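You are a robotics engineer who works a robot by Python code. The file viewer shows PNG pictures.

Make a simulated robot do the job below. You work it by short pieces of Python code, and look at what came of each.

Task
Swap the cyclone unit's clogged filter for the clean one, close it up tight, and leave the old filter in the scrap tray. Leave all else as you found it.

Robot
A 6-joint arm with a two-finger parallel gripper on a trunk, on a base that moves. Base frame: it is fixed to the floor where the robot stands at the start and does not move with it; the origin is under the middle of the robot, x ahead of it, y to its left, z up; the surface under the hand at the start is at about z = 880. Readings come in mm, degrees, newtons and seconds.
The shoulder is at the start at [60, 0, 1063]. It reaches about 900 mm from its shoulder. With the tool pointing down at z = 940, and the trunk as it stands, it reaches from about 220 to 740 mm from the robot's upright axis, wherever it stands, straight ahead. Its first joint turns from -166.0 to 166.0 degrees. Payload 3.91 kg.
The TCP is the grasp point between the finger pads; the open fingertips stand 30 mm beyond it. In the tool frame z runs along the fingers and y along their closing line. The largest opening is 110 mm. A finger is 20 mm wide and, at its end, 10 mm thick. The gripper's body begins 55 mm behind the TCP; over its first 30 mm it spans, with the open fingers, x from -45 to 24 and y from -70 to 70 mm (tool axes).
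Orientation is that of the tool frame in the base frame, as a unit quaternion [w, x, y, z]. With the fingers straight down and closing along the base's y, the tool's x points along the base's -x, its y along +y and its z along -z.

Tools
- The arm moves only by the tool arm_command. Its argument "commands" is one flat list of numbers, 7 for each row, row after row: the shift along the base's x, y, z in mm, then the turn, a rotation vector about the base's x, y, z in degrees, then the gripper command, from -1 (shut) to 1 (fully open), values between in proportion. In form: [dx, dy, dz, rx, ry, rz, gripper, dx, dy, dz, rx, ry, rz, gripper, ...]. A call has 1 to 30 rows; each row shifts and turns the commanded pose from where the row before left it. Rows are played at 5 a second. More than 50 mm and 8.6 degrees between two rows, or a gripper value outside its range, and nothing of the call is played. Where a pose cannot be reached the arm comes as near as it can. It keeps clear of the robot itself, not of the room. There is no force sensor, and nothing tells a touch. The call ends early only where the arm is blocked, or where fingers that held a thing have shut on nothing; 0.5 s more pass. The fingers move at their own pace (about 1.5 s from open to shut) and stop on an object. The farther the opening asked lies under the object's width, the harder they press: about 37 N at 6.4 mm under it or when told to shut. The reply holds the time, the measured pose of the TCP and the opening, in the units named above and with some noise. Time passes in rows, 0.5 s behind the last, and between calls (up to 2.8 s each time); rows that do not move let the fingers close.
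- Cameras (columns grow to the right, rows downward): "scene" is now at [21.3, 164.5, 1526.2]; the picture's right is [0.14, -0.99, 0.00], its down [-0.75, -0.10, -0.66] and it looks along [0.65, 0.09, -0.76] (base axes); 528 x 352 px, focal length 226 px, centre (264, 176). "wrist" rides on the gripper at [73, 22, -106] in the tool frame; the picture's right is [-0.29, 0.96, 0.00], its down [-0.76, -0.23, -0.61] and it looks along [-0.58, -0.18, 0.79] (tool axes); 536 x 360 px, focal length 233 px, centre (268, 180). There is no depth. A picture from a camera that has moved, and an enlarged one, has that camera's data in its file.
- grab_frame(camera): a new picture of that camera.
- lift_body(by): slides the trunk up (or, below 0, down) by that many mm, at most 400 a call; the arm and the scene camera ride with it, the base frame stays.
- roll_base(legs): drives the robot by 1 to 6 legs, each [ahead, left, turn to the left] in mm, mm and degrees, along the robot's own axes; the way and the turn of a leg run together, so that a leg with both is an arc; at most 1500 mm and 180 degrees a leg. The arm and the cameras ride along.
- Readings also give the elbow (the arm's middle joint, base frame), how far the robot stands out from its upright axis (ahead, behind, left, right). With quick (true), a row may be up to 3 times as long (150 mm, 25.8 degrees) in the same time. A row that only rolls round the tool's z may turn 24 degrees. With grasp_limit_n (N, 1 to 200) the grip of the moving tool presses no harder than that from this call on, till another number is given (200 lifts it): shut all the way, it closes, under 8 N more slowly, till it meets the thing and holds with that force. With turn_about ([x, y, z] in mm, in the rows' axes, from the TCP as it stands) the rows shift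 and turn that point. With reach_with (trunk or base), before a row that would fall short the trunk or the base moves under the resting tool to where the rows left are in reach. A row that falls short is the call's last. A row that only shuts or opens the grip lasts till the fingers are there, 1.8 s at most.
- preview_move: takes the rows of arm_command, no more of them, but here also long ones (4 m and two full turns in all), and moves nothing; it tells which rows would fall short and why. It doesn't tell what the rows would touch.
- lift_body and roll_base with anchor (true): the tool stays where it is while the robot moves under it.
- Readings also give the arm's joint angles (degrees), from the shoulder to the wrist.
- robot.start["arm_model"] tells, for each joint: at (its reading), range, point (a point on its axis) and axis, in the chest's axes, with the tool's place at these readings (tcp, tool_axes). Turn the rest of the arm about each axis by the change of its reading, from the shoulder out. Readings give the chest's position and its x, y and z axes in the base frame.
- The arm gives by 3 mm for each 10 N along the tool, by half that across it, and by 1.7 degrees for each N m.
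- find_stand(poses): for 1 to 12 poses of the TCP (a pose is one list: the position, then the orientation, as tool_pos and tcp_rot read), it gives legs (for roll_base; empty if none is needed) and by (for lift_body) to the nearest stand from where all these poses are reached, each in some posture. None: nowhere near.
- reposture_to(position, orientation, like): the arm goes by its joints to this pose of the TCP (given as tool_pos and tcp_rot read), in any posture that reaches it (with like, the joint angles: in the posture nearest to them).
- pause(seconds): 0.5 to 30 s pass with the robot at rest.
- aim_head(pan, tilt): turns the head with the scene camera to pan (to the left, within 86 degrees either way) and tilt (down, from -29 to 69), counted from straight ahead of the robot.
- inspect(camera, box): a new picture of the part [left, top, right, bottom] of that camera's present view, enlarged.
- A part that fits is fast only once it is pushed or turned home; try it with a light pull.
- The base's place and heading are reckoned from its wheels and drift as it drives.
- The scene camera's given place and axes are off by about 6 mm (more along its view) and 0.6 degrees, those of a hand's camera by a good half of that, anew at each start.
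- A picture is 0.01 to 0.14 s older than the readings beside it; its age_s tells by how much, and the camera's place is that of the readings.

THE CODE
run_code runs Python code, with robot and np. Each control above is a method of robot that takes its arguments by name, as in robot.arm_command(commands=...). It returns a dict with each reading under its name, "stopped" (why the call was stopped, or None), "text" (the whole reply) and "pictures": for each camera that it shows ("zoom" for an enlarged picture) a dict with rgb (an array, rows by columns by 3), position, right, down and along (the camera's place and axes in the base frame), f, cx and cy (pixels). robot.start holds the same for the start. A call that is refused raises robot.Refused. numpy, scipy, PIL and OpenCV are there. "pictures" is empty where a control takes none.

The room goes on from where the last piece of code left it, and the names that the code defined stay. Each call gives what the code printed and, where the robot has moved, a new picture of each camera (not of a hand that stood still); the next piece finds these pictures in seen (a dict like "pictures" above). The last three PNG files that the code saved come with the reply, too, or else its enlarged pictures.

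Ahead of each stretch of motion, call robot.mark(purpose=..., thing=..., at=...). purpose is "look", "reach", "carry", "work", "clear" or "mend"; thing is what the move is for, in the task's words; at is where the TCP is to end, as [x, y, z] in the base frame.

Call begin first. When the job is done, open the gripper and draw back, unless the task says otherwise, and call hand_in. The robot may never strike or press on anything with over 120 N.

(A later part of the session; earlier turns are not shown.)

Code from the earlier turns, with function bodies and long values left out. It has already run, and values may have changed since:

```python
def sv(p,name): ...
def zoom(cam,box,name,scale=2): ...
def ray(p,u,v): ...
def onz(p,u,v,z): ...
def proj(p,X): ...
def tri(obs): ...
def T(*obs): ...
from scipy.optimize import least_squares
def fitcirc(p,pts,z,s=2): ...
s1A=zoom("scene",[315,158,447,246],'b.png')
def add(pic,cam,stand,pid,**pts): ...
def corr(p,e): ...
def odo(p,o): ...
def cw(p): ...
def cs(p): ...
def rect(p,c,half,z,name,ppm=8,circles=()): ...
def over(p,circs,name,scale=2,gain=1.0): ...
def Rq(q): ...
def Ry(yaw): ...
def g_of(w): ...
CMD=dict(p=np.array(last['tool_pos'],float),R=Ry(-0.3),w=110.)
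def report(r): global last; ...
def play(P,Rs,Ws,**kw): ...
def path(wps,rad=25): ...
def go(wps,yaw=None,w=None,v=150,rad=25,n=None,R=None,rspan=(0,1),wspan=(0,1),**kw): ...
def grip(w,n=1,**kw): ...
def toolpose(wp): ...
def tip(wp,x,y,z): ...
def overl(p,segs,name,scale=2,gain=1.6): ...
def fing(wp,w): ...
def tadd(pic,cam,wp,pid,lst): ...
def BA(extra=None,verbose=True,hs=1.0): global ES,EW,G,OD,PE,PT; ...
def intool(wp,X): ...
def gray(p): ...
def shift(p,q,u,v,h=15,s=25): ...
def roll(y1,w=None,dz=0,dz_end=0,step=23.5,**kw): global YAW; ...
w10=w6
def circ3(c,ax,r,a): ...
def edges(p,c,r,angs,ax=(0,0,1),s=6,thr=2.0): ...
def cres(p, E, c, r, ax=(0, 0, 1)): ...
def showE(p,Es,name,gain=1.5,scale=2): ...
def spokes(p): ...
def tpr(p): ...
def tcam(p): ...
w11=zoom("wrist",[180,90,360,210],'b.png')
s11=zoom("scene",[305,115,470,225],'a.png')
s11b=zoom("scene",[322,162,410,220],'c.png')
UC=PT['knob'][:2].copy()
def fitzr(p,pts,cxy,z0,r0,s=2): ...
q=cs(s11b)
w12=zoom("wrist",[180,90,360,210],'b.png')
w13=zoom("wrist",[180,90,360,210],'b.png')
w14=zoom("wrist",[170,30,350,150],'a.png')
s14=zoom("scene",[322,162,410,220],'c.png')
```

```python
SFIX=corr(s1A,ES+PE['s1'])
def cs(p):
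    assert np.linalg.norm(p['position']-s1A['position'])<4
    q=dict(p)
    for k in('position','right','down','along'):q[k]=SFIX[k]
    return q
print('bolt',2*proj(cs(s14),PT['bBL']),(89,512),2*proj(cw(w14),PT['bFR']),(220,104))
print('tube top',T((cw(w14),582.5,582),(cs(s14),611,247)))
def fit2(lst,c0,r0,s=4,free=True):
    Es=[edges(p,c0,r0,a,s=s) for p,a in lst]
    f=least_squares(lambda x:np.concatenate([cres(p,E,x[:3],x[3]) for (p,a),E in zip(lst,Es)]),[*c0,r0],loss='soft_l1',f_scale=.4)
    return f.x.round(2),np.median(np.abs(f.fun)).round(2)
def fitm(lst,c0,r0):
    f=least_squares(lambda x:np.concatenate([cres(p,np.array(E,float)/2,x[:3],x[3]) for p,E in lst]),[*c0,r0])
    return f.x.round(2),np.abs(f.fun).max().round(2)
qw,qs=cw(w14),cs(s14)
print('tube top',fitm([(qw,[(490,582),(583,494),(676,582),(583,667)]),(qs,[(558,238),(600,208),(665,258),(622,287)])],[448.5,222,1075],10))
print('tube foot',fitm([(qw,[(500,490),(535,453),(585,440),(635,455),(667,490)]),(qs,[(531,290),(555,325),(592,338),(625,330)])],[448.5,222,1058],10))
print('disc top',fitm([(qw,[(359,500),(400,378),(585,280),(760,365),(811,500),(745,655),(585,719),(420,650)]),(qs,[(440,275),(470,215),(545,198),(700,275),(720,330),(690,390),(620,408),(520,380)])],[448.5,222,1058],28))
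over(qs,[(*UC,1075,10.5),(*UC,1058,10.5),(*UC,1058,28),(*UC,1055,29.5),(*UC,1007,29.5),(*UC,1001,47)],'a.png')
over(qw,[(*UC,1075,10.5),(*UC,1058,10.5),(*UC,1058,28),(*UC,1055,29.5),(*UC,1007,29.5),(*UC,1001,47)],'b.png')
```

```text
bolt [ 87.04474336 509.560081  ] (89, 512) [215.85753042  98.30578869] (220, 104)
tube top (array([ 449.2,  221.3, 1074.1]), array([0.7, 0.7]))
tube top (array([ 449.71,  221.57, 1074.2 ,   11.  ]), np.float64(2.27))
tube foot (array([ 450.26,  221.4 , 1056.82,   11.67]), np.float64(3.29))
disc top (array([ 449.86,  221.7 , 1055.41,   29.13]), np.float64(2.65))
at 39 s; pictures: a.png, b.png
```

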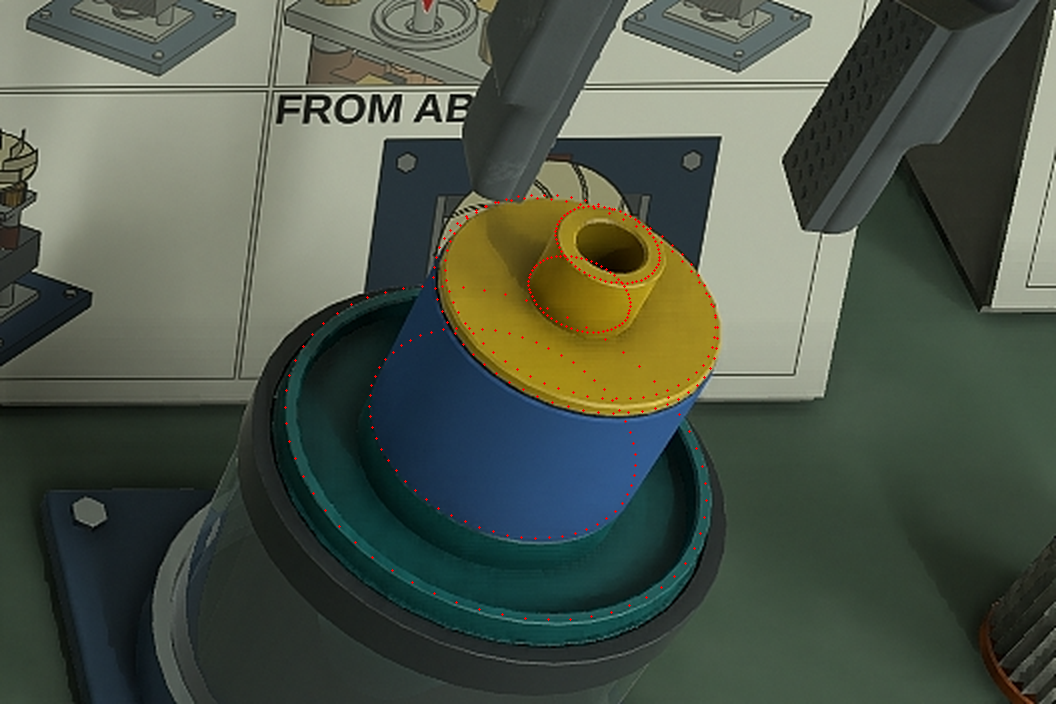

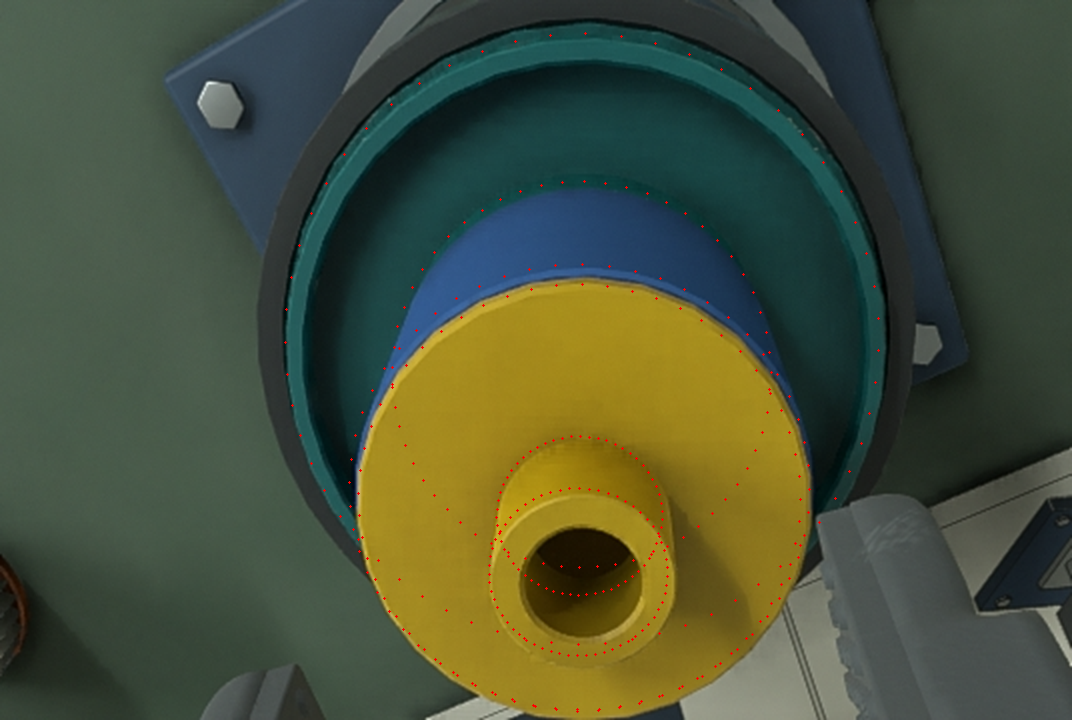

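```python
robot.mark(purpose="reach",thing="yellow filter cap",at=[448.5,222,1089])
r=go([448.2,222.1,1088.8],w=32,v=70)
w15=zoom("wrist",[180,70,360,190],'a.png');print(tpr(w15))
r=grip(0)
CAP_P=CMD['p'].copy()
w16=zoom("wrist",[180,70,360,190],'a.png');print(tpr(w16));s16=zoom("scene",[322,162,410,220],'c.png');w16A=zoom("wrist",[130,0,370,161],'b.png')
robot.mark(purpose="work",thing="yellow filter cap",at=[448.5,222,1094])
r=go(CAP_P+[0,0,5],n=2)
w17=zoom("wrist",[180,70,360,190],'b.png');print(tpr(w17));s17=zoom("scene",[322,162,410,220],'c.png')
```

```text
t 40.3 pos [448.6, 221.6, 1089.8] err [ 0.4 -0.5  1. ] rot [-0.11  0.11 -0.23] grip 31.6 stopped None J [9.0, 12.8, 0.0, 94.6, -0.2, 72.7, -9.1] chest [31.2, 280.3, 1063.0]
(array([ 448.2,  221.4, 1089.8]), array([-0.22,  0.2 , -0.25]), 0.033)
t 40.8 pos [448.9, 222.0, 1089.5] err [ 0.7 -0.1  0.7] rot [-0.23  0.23 -0.23] grip 20.7 stopped None J [8.9, 12.8, 0.0, 94.6, -0.2, 72.7, -9.0] chest [31.2, 280.3, 1063.0]
(array([ 448.6,  221.7, 1089.5]), array([-0.23,  0.22, -0.26]), 0.048)
t 41.4 pos [449.8, 221.4, 1094.0] err [ 1.6 -0.7  0.2] rot [-0.23  0.11 -0.23] grip 20.5 stopped None J [8.8, 12.7, 0.0, 94.1, -0.2, 73.3, -8.9] chest [31.2, 280.3, 1063.0]
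(array([ 450.2,  222. , 1093.3]), array([-0.18,  0.15, -0.17]), 0.045)
at 41 s; pictures: scene, wrist, a.png, b.png, c.png
```

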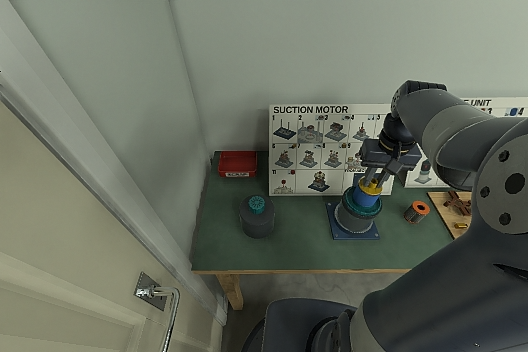

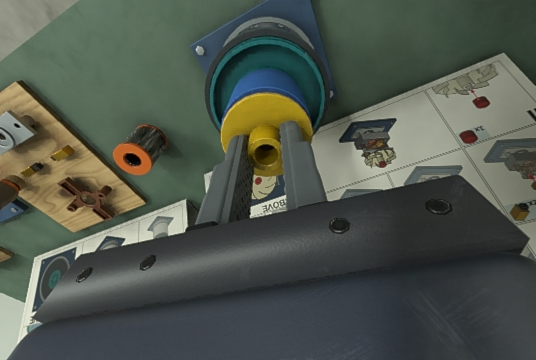

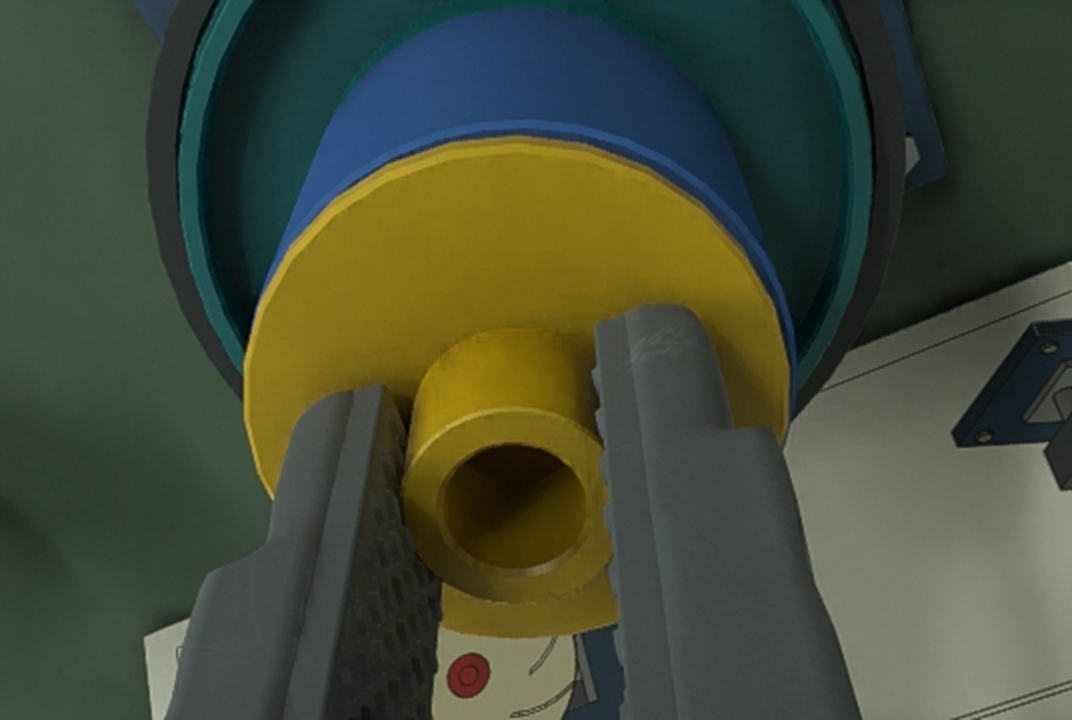

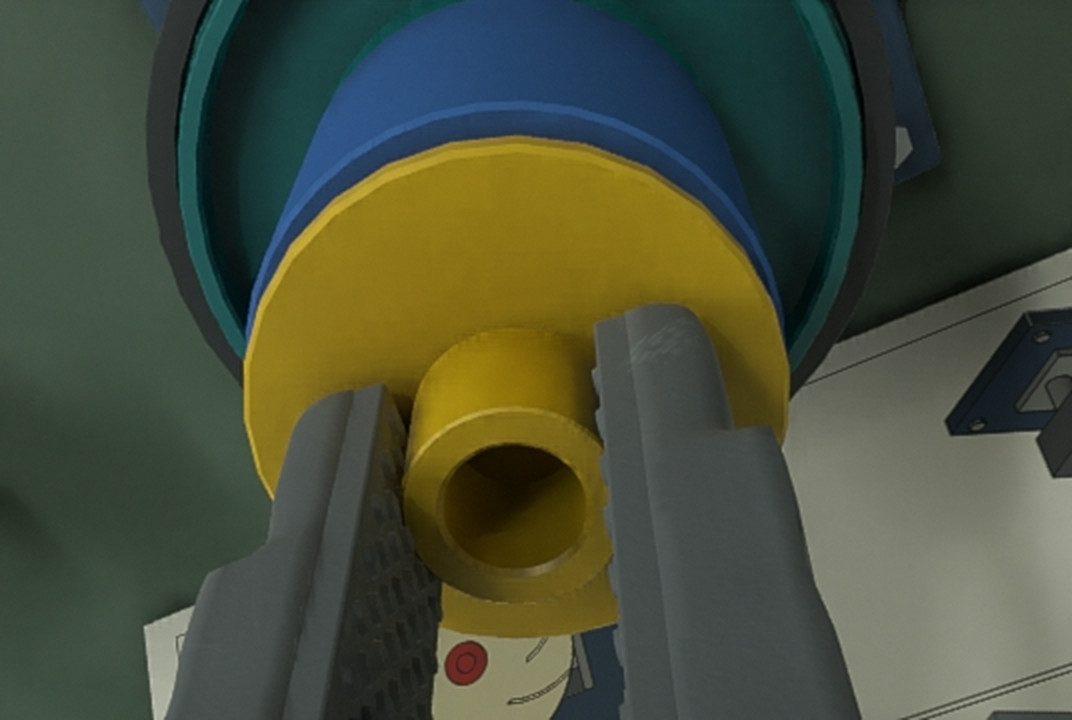

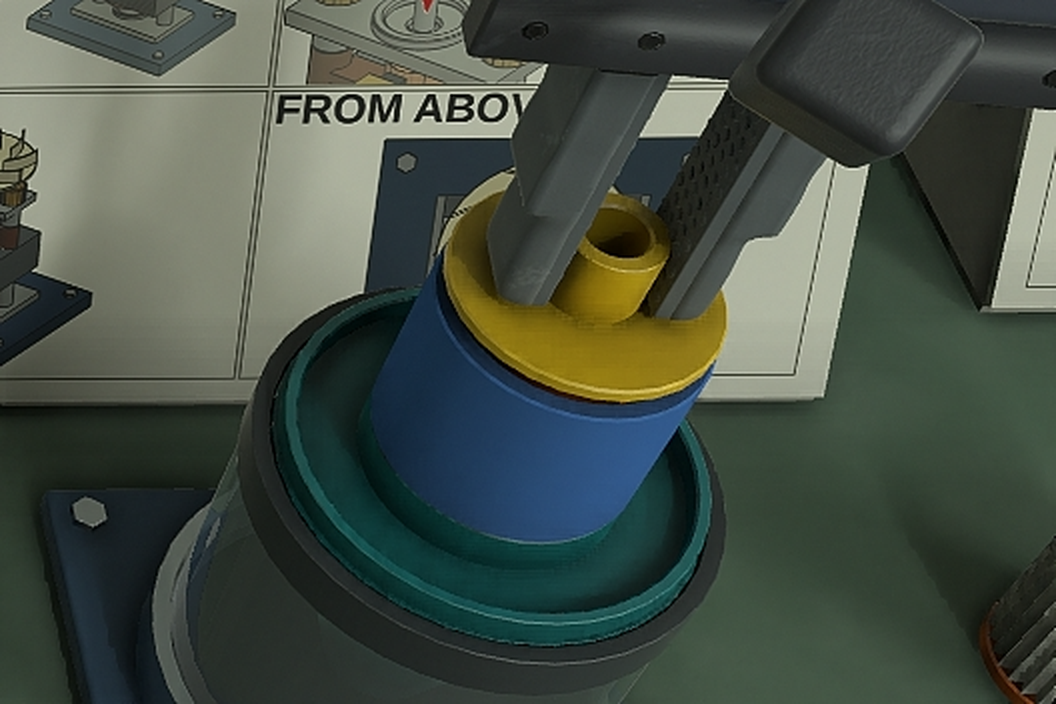

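```python
robot.mark(purpose="carry",thing="yellow filter cap",at=[480,385,925])
r=go(CAP_P+[0,0,48],v=90)
w18=zoom("wrist",[170,30,350,150],'b.png');print(tpr(w18));s18=zoom("scene",[322,152,410,210],'c.png')
```

```text
t 42.4 pos [449.6, 222.8, 1136.4] err [ 1.4  0.7 -0.4] rot [-0.23  0.11 -0.23] grip 20.5 stopped None J [8.8, 10.4, 0.0, 88.9, -0.2, 80.7, -9.0] chest [31.2, 280.3, 1063.0]
(array([ 449. ,  221.8, 1136.8]), array([-0.22,  0.25, -0.22]), 0.04)
at 42 s; pictures: scene, wrist, b.png, c.png
```

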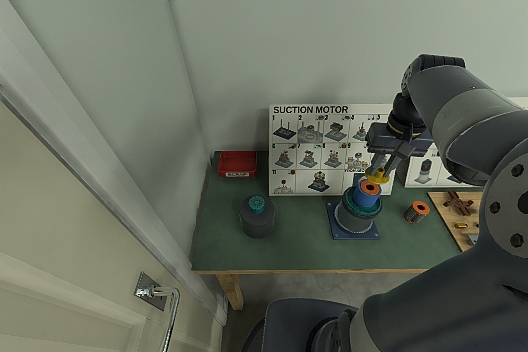

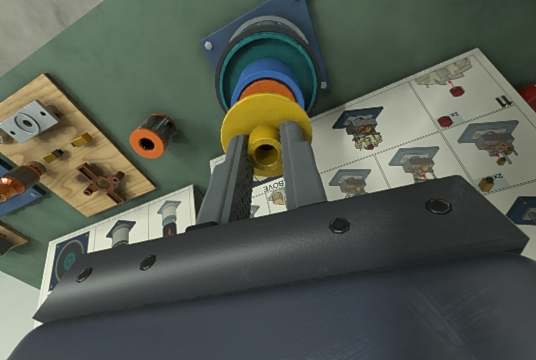

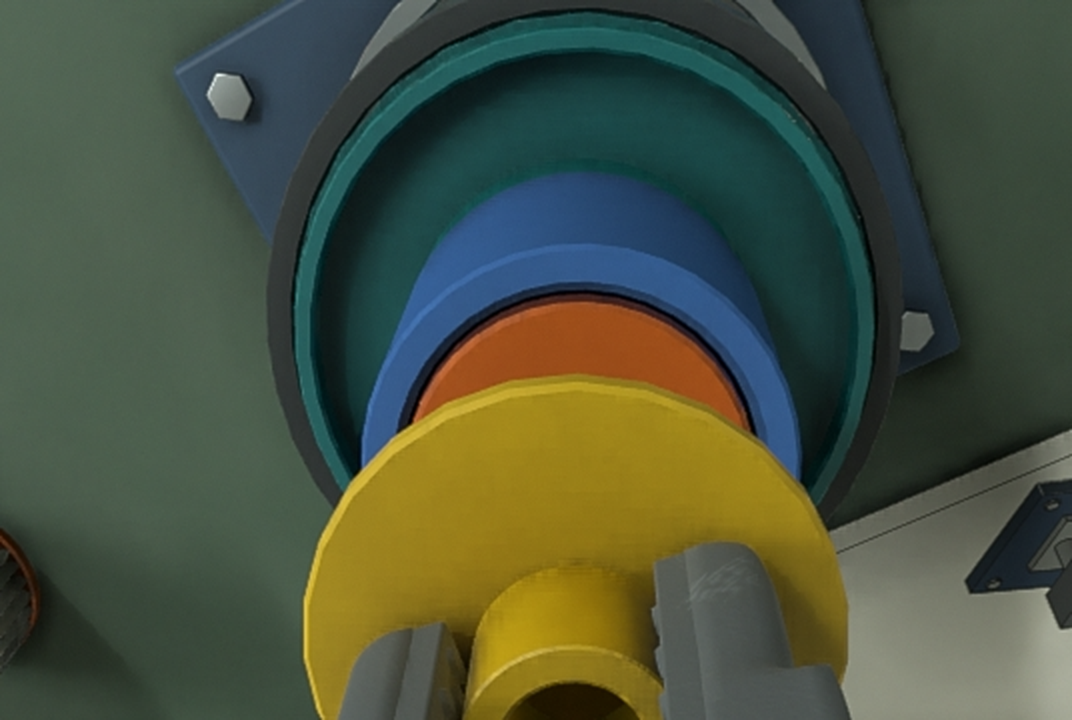

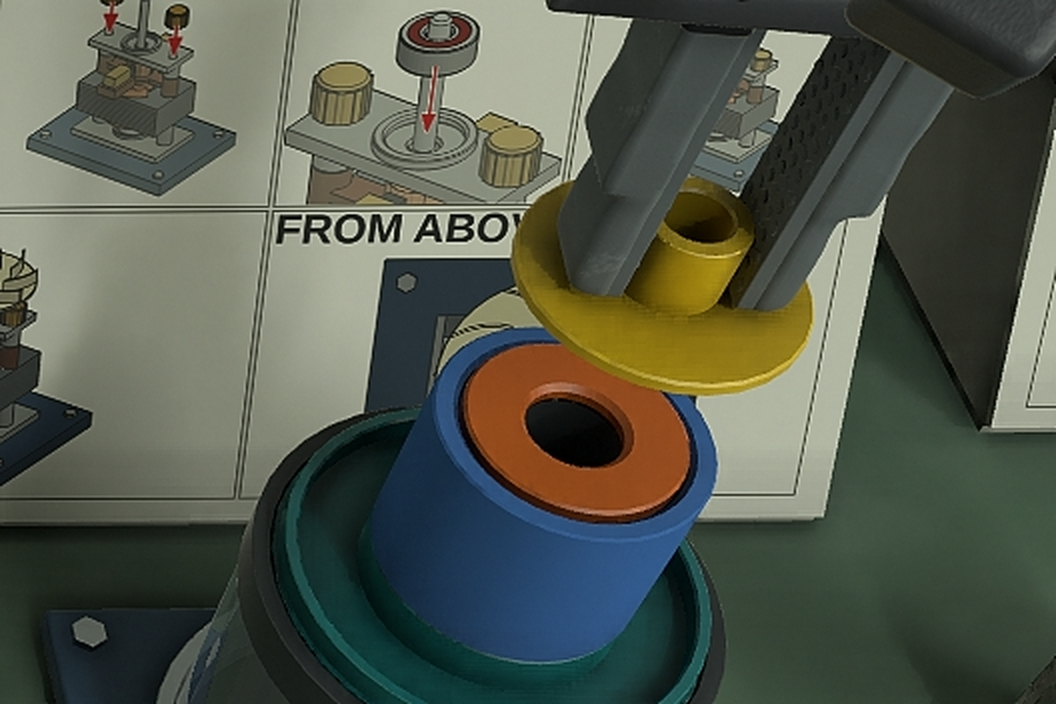

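```python
robot.mark(purpose="carry",thing="yellow filter cap",at=[475,375,922])
r=go([[468,340,1137],[475,375,1030],[475,375,928]],v=160,rad=70)
sa=zoom("scene",[262,160,350,218],'a.png');wa=zoom("wrist",[180,70,360,190],'b.png');print(tpr(wa))
for z in (922,917,912):
    r=go([475,375,z],n=2)
    wa=zoom("wrist",[180,70,360,190],'b.png');e=(r['tool_pos'][2]+toolpose(wa)[0][2])/2-z;print(z,round(e,1),shift(w17,wa,513,440,20))
    if e>2:break
sb=zoom("scene",[262,160,350,218],'c.png')
```

```text
t 44.8 pos [476.1, 378.2, 929.0] err [1.1 3.2 1. ] rot [-0.11  0.11 -0.23] grip 20.5 stopped None J [-14.4, 32.8, 0.0, 100.2, -0.1, 47.1, 14.3] chest [31.2, 280.7, 1063.2]
(array([475.9, 376.4, 930. ]), array([-0.17,  0.21, -0.29]), 0.029)
t 45.5 pos [476.1, 378.0, 928.9] err [1.1 3.  6.9] rot [0.   0.11 0.  ] grip 20.5 stopped None J [-14.4, 33.0, 0.0, 100.1, 0.1, 47.0, 14.1] chest [30.3, 280.8, 1062.4]
922 7.4 [-0.13  0.35  1.  ]
at 46 s; pictures: scene, wrist, a.png, b.png, c.png
```

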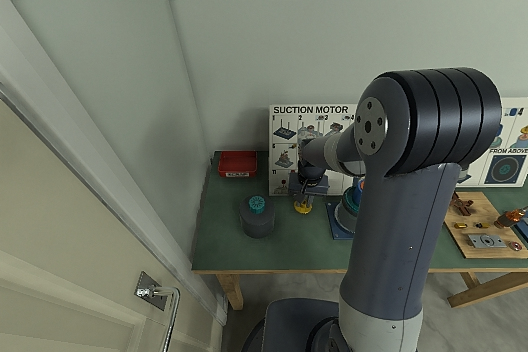

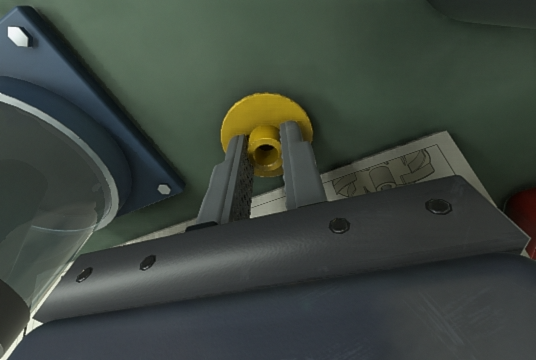

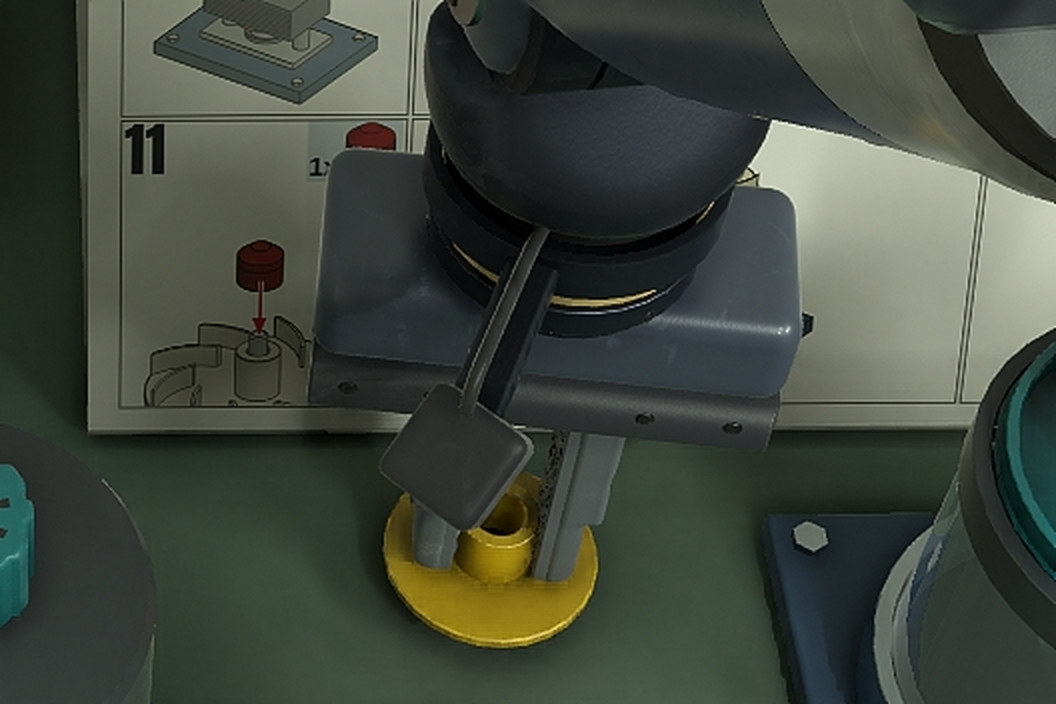

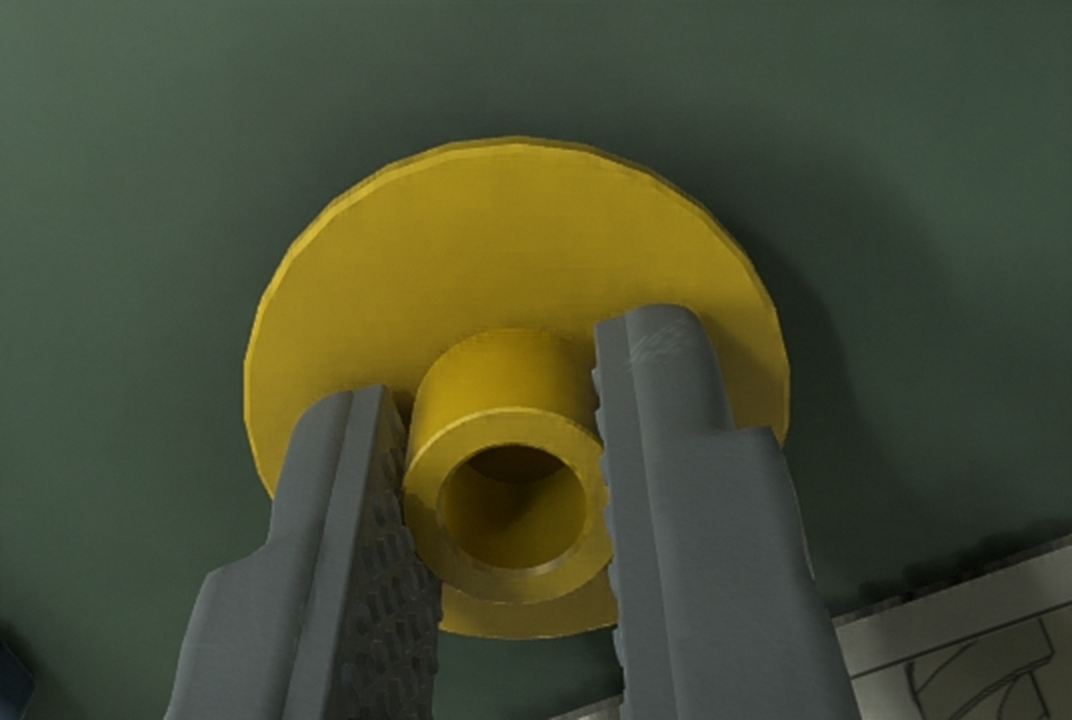

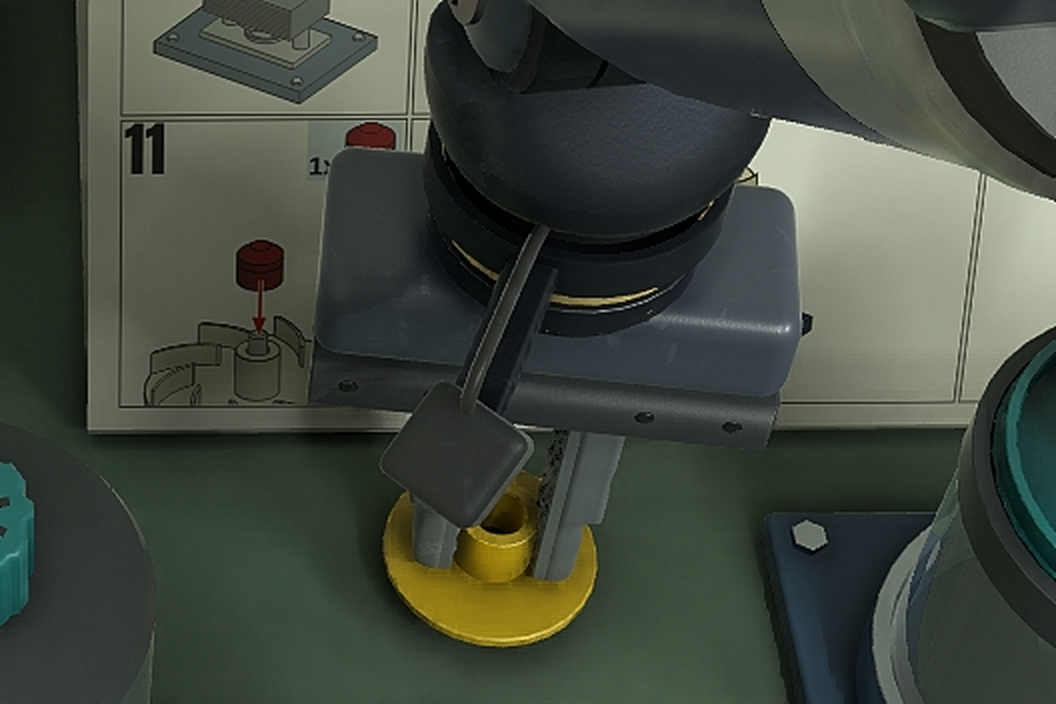

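```python
zoom("scene",[468,92,528,152],'a.png');zoom("scene",[468,135,528,195],'b.png')
sT=zoom("scene",[195,135,283,193],'c.png')
```

```text
at 46 s; pictures: a.png, b.png, c.png
```

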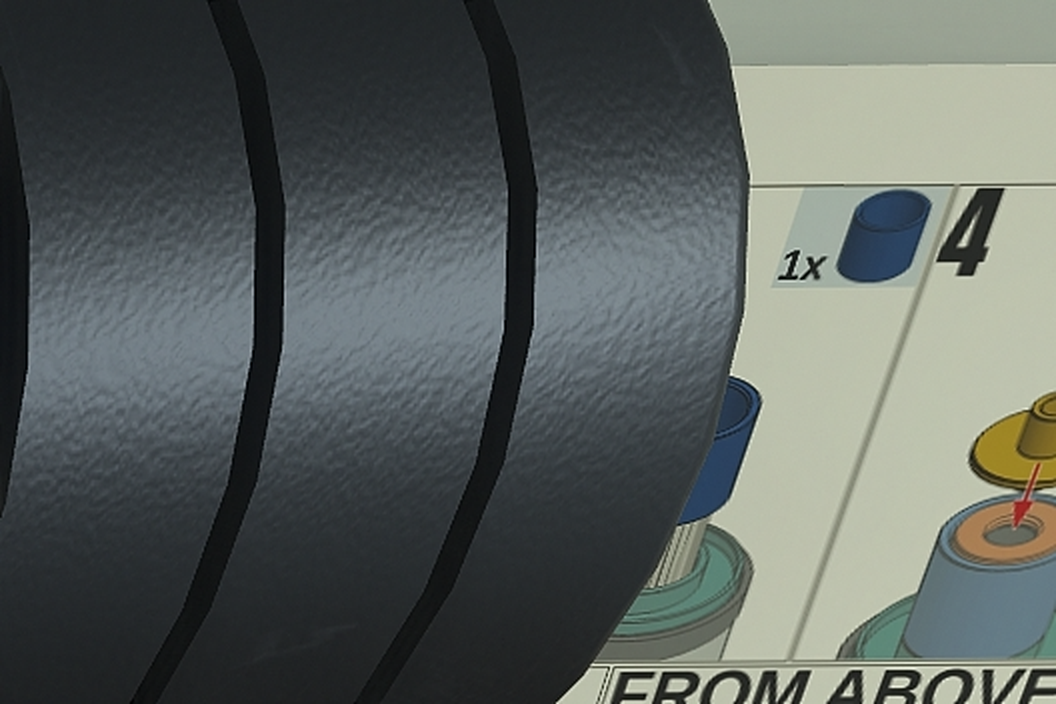

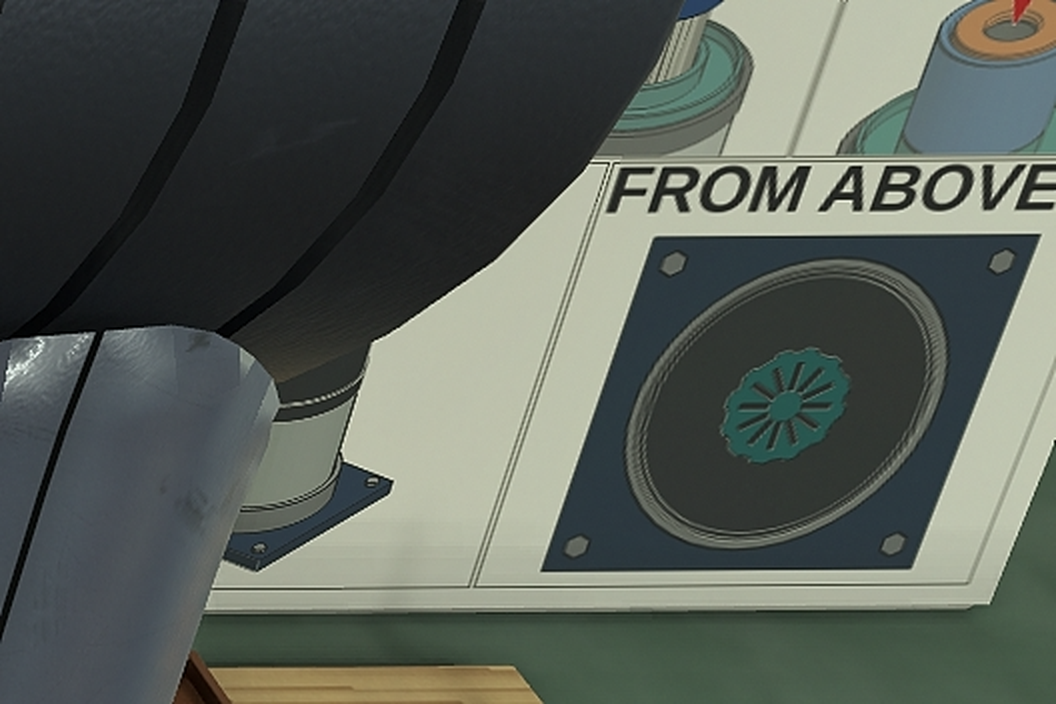

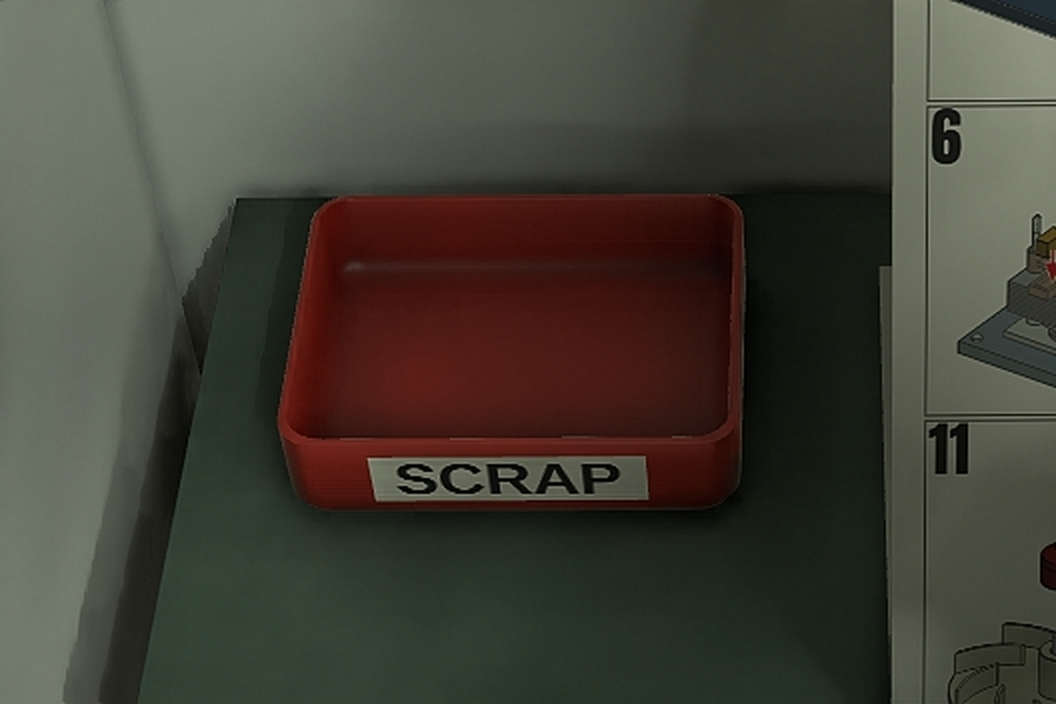

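```python
robot.mark(purpose="clear",thing="yellow filter cap",at=[475,376,929])
r=play([[475,375,928.2]]*3,[CMD['R']]*3,[0,0,34])
CAP_PARK=CMD['p'].copy()
w19=zoom("wrist",[180,70,360,190],'a.png');print(tpr(w19),shift(w17,w19,513,440,20))
robot.mark(purpose="reach",thing="blue filter sleeve",at=[448.5,222,1052])
r=go([[475,375,1060],[455,290,1112],[448,222.1,1112],[448,222.1,1090]],w=78,v=170,rad=40,wspan=(.2,.8))
w20=zoom("wrist",[170,30,350,150],'b.png');print(tpr(w20));s20=zoom("scene",[322,162,410,220],'c.png')
```

```text
t 46.4 pos [474.9, 375.2, 926.7] err [-0.1  0.2 -1.5] rot [ 0.11  0.   -0.11] grip 33.5 stopped None J [-14.2, 32.8, 0.0, 100.5, 0.1, 46.5, 13.9] chest [30.7, 281.1, 1063.3]
(array([476.1, 375.8, 927.1]), array([ 0.14,  0.09, -0.16]), 0.021) [11.64 11.58  0.99]
t 49.0 pos [449.4, 223.1, 1089.3] err [ 1.4  1.  -0.7] rot [-0.11  0.    0.  ] grip 78.4 stopped None J [8.7, 12.7, 0.0, 94.9, -0.1, 72.4, -9.0] chest [30.4, 280.7, 1063.4]
(array([ 448.6,  222.2, 1089.9]), array([-0.12,  0.12, -0.21]), 0.042)
at 49 s; pictures: scene, wrist, a.png, b.png, c.png
```

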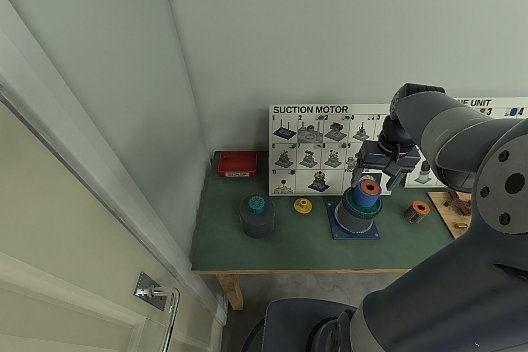

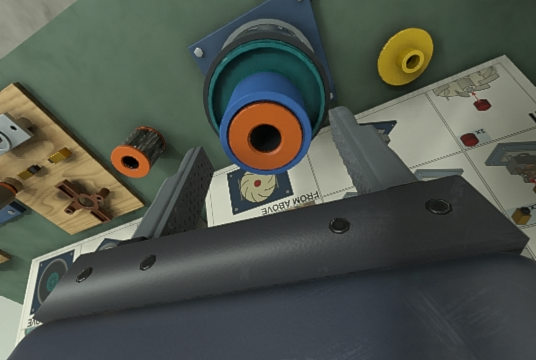

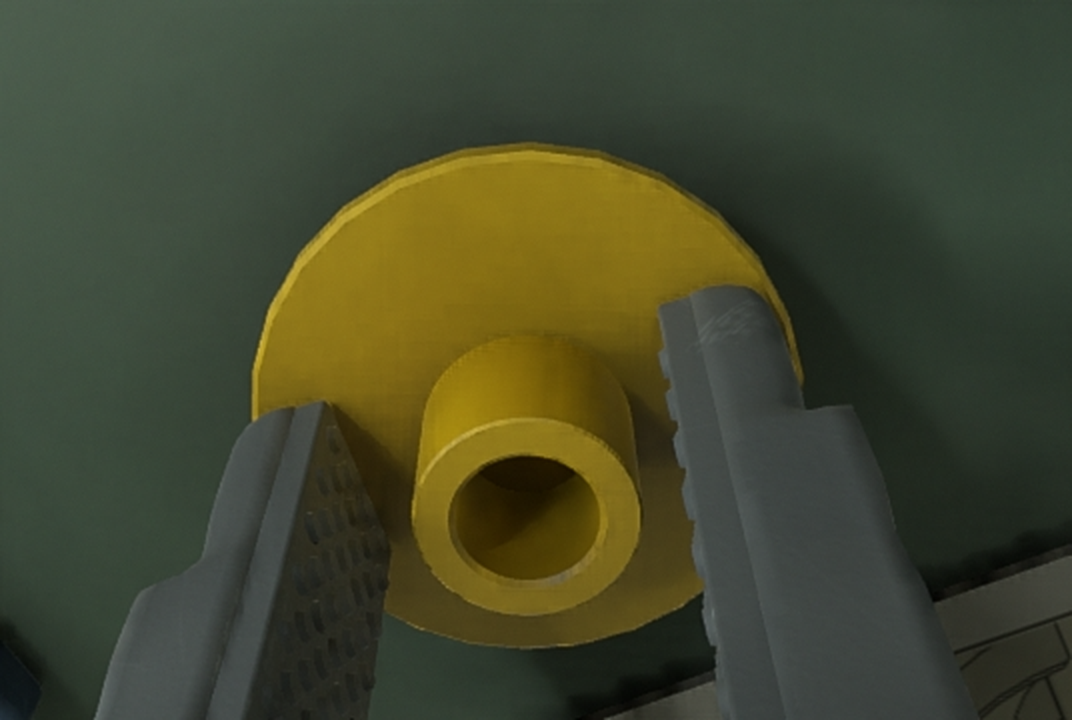

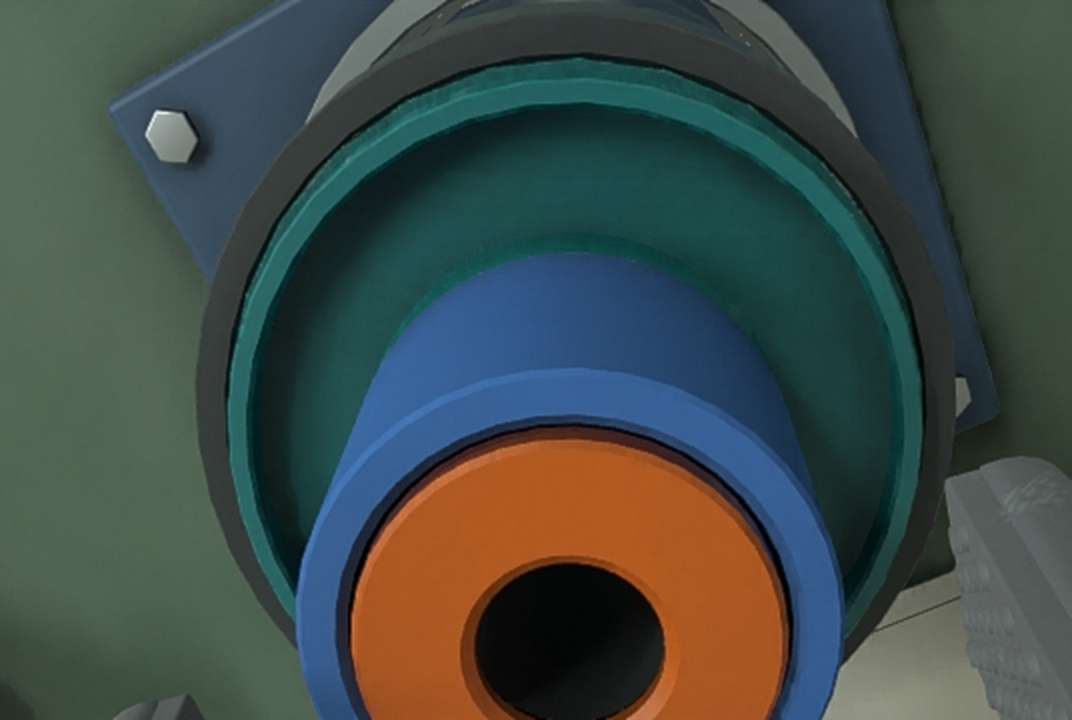

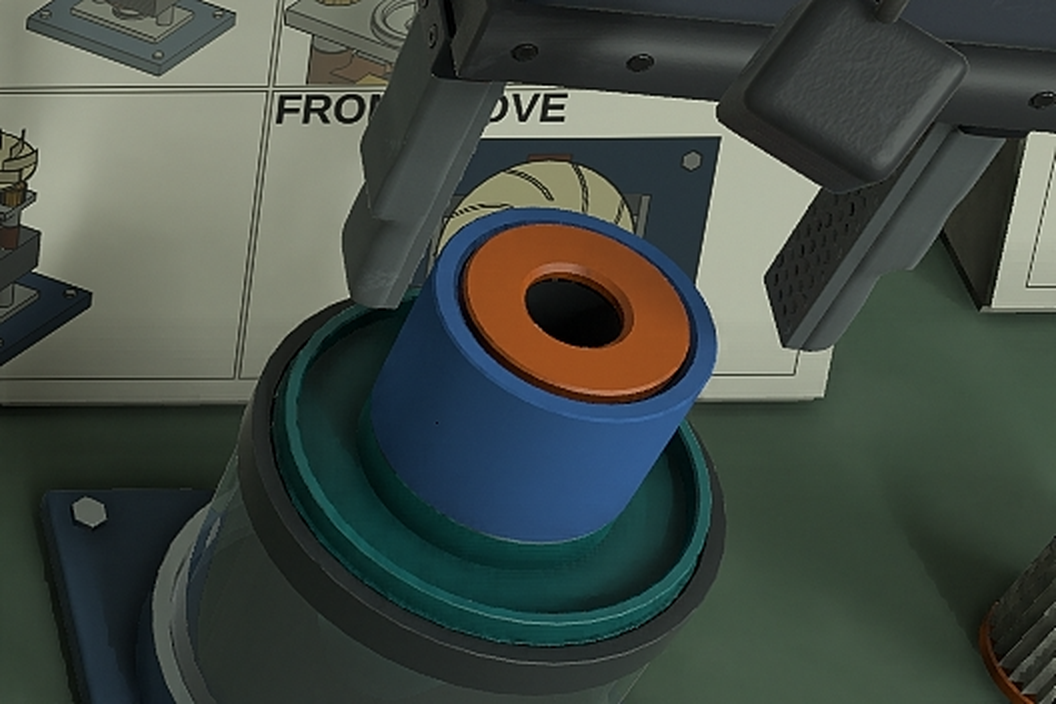

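```python
w20b=zoom("wrist",[180,70,360,190],'a.png')
qw,qs=cw(w20b),cs(s20);A=np.arange(0,360,5)
print('sleeve top',fit2([(qw,np.r_[-75:110:5]),(qs,np.r_[-110:60:5])],[448.7,221.8,1052.5],29.8,s=5))
print('filter top',fit2([(qw,np.r_[-75:110:5]),(qs,np.r_[-110:60:5])],[448.7,221.8,1053.5],23.5,s=5))
print('hole',fit2([(qw,np.r_[-75:110:5]),(qs,np.r_[-110:60:5])],[448.7,221.8,1051],10,s=5))
over(qw,[(448.7,221.8,1052.5,29.8),(448.7,221.8,1053.5,23.5)],'a.png')
robot.mark(purpose="reach",thing="blue filter sleeve",at=[448.5,222,1048])
r=go([448,222,1048],w=70,v=80)
r=grip(0,grasp_limit_n=25)
SLEEVE_P=CMD['p'].copy()
w21=zoom("wrist",[150,50,390,211],'a.png');print(tpr(w21));s21=zoom("scene",[322,162,410,220],'c.png');w21A=zoom("wrist",[130,0,370,161],'b.png')
robot.mark(purpose="work",thing="blue filter sleeve",at=[448.5,222,1053])
r=go(SLEEVE_P+[0,0,5],n=2)
w22=zoom("wrist",[150,50,390,211],'b.png');print(tpr(w22));s22=zoom("scene",[322,162,410,220],'c.png')
```

```text
sleeve top (array([ 450.68,  220.59, 1048.89,   30.8 ]), np.float64(0.37))
filter top (array([ 450.55,  220.36, 1050.27,   24.66]), np.float64(0.4))
hole (array([ 448.57,  221.16, 1052.73,   10.38]), np.float64(0.25))
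t 50.2 pos [448.0, 222.5, 1048.9] err [0.  0.5 0.9] rot [-0.11  0.11  0.  ] grip 69.0 stopped None J [8.8, 15.7, 0.0, 99.1, -0.1, 65.2, -9.0] chest [30.4, 280.7, 1063.4]
t 51.2 pos [447.9, 222.2, 1048.5] err [-0.1  0.2  0.5] rot [-0.11  0.11  0.  ] grip 58.4 stopped None J [8.8, 15.8, 0.0, 99.1, -0.1, 65.2, -9.0] chest [30.4, 280.7, 1063.4]
(array([ 448. ,  222.2, 1048.2]), array([-0.01,  0.18, -0.19]), 0.032)
t 52.0 pos [448.0, 222.8, 1053.5] err [0.  0.8 0.5] rot [-0.34  0.   -0.11] grip 58.2 stopped None J [8.6, 15.4, 0.0, 98.5, -0.2, 66.2, -8.8] chest [30.4, 280.7, 1063.4]
(array([ 448.7,  223.9, 1053.5]), array([-0.22,  0.18, -0.1 ]), 0.045)
at 52 s; pictures: scene, wrist, a.png, b.png, c.png
```

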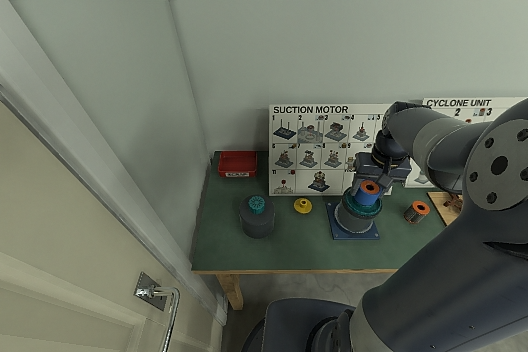

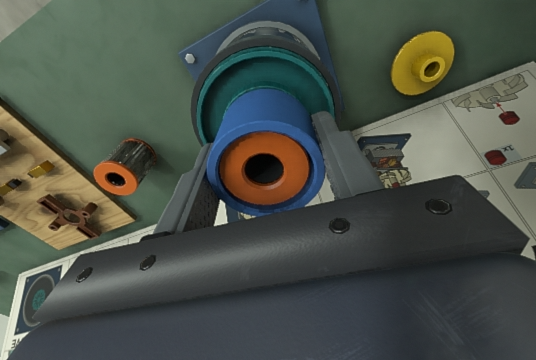

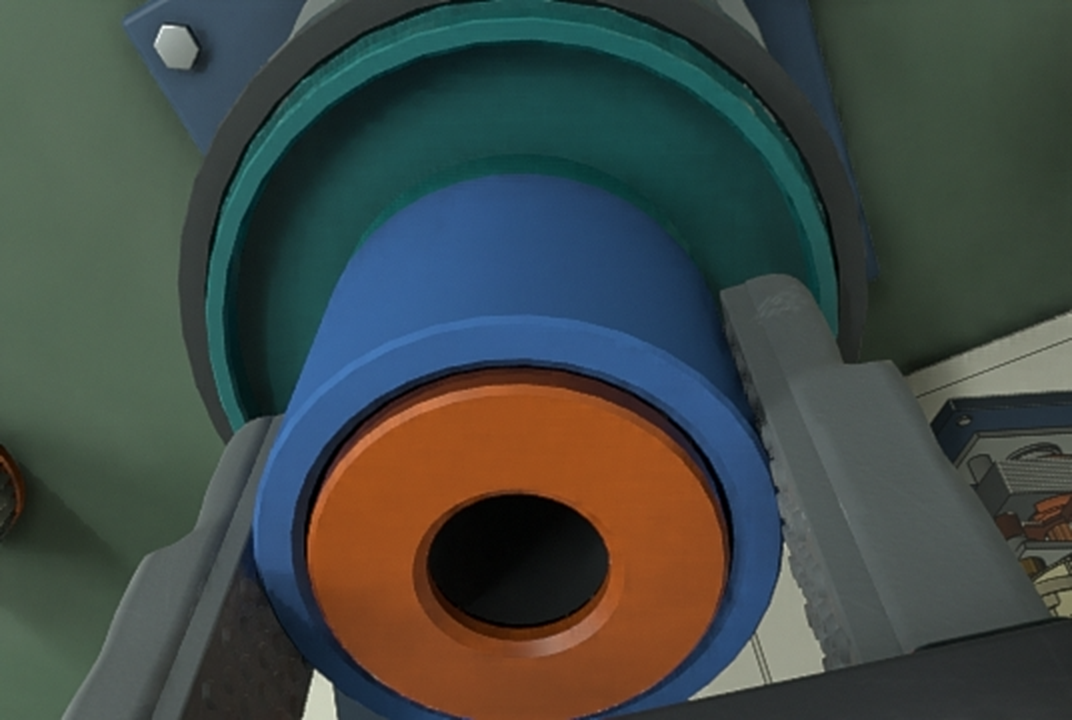

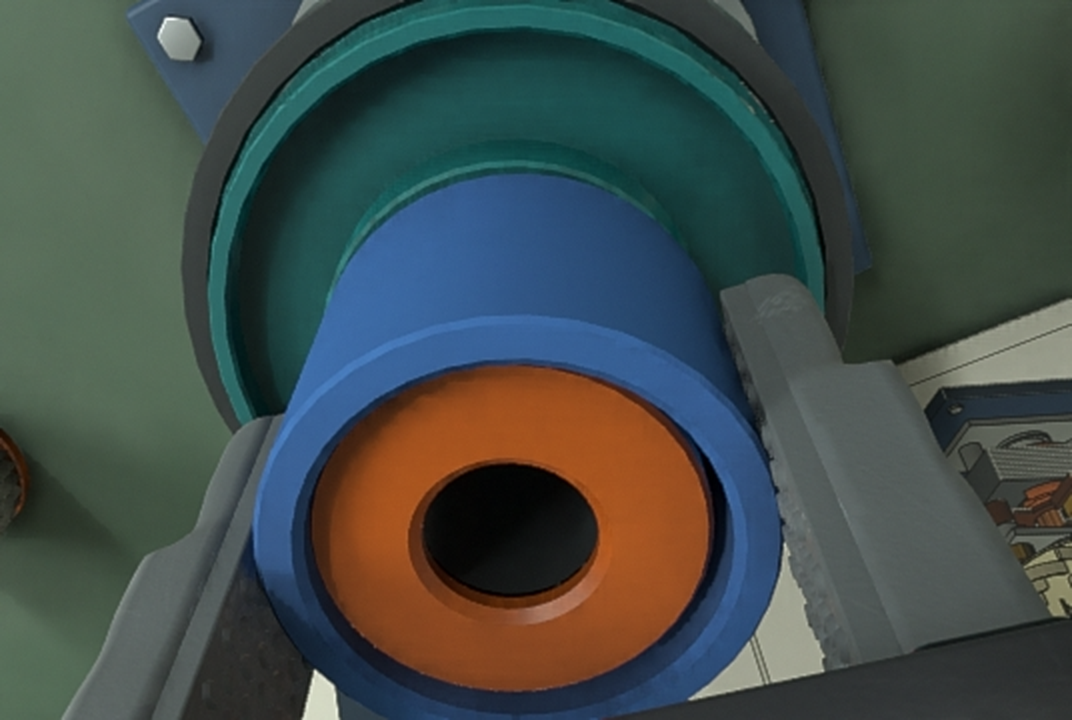

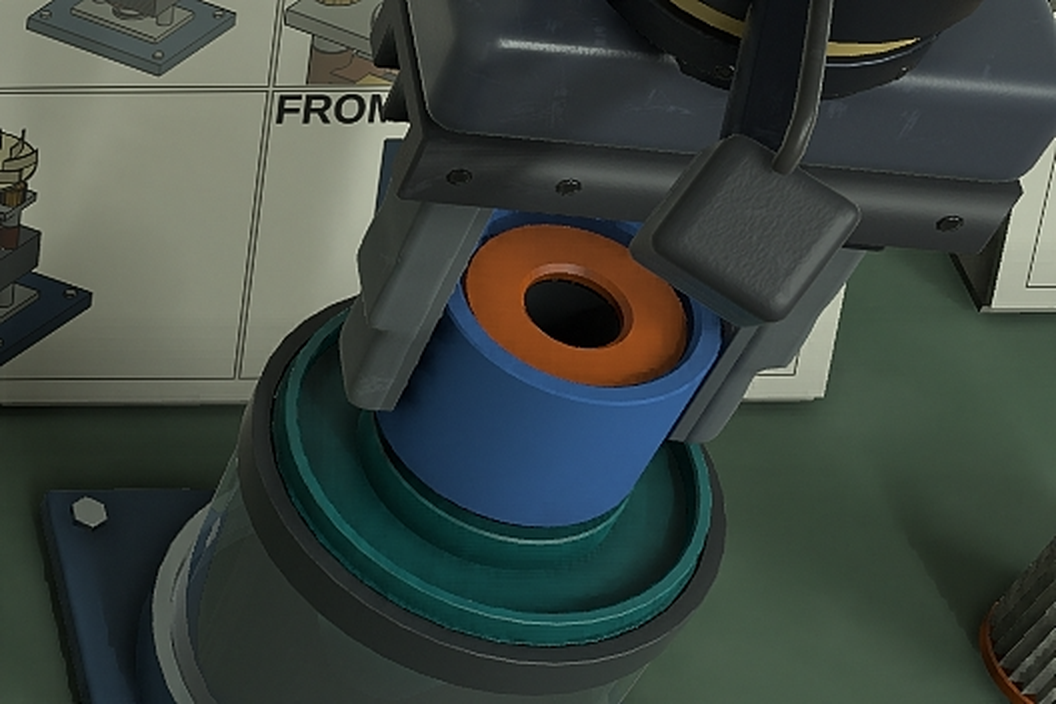

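```python
robot.mark(purpose="carry",thing="blue filter sleeve",at=[385,370,922])
r=go(SLEEVE_P+[0,-.3,62],v=80)
s23=zoom("scene",[322,162,410,220],'a.png');w23=zoom("wrist",[150,50,390,211],'b.png');w23A=zoom("wrist",[130,0,370,161],'b.png');print(tpr(w23))
sh=shift(s20,s23,578,325,14,8);print(sh)
im=s23['rgb'][170:190,290:320].reshape(-1,3).mean(0);print(im)
if im[0]>1.5*im[2] and abs(sh[1])<6:
    r=go([[395,345,1112],[385,370,1020],[385,370,926]],v=160,rad=70)
    r=go([385,370,920.5],n=2)
    w24=zoom("wrist",[150,50,390,211],'b.png');print(tpr(w24))
    s24=zoom("scene",[262,185,350,243],'c.png')
```

```text
t 53.2 pos [449.0, 221.3, 1110.4] err [ 1.  -0.4  0.4] rot [-0.34  0.   -0.11] grip 58.2 stopped None J [8.8, 11.7, 0.0, 92.4, -0.2, 76.0, -9.0] chest [30.4, 280.7, 1063.4]
(array([ 449.2,  221.9, 1108.8]), array([-0.14,  0.17, -0.16]), 0.039)
[-16.    -9.54   0.13]
[54.665      70.53666667 97.69333333]
at 53 s; pictures: scene, wrist, a.png, b.png
```

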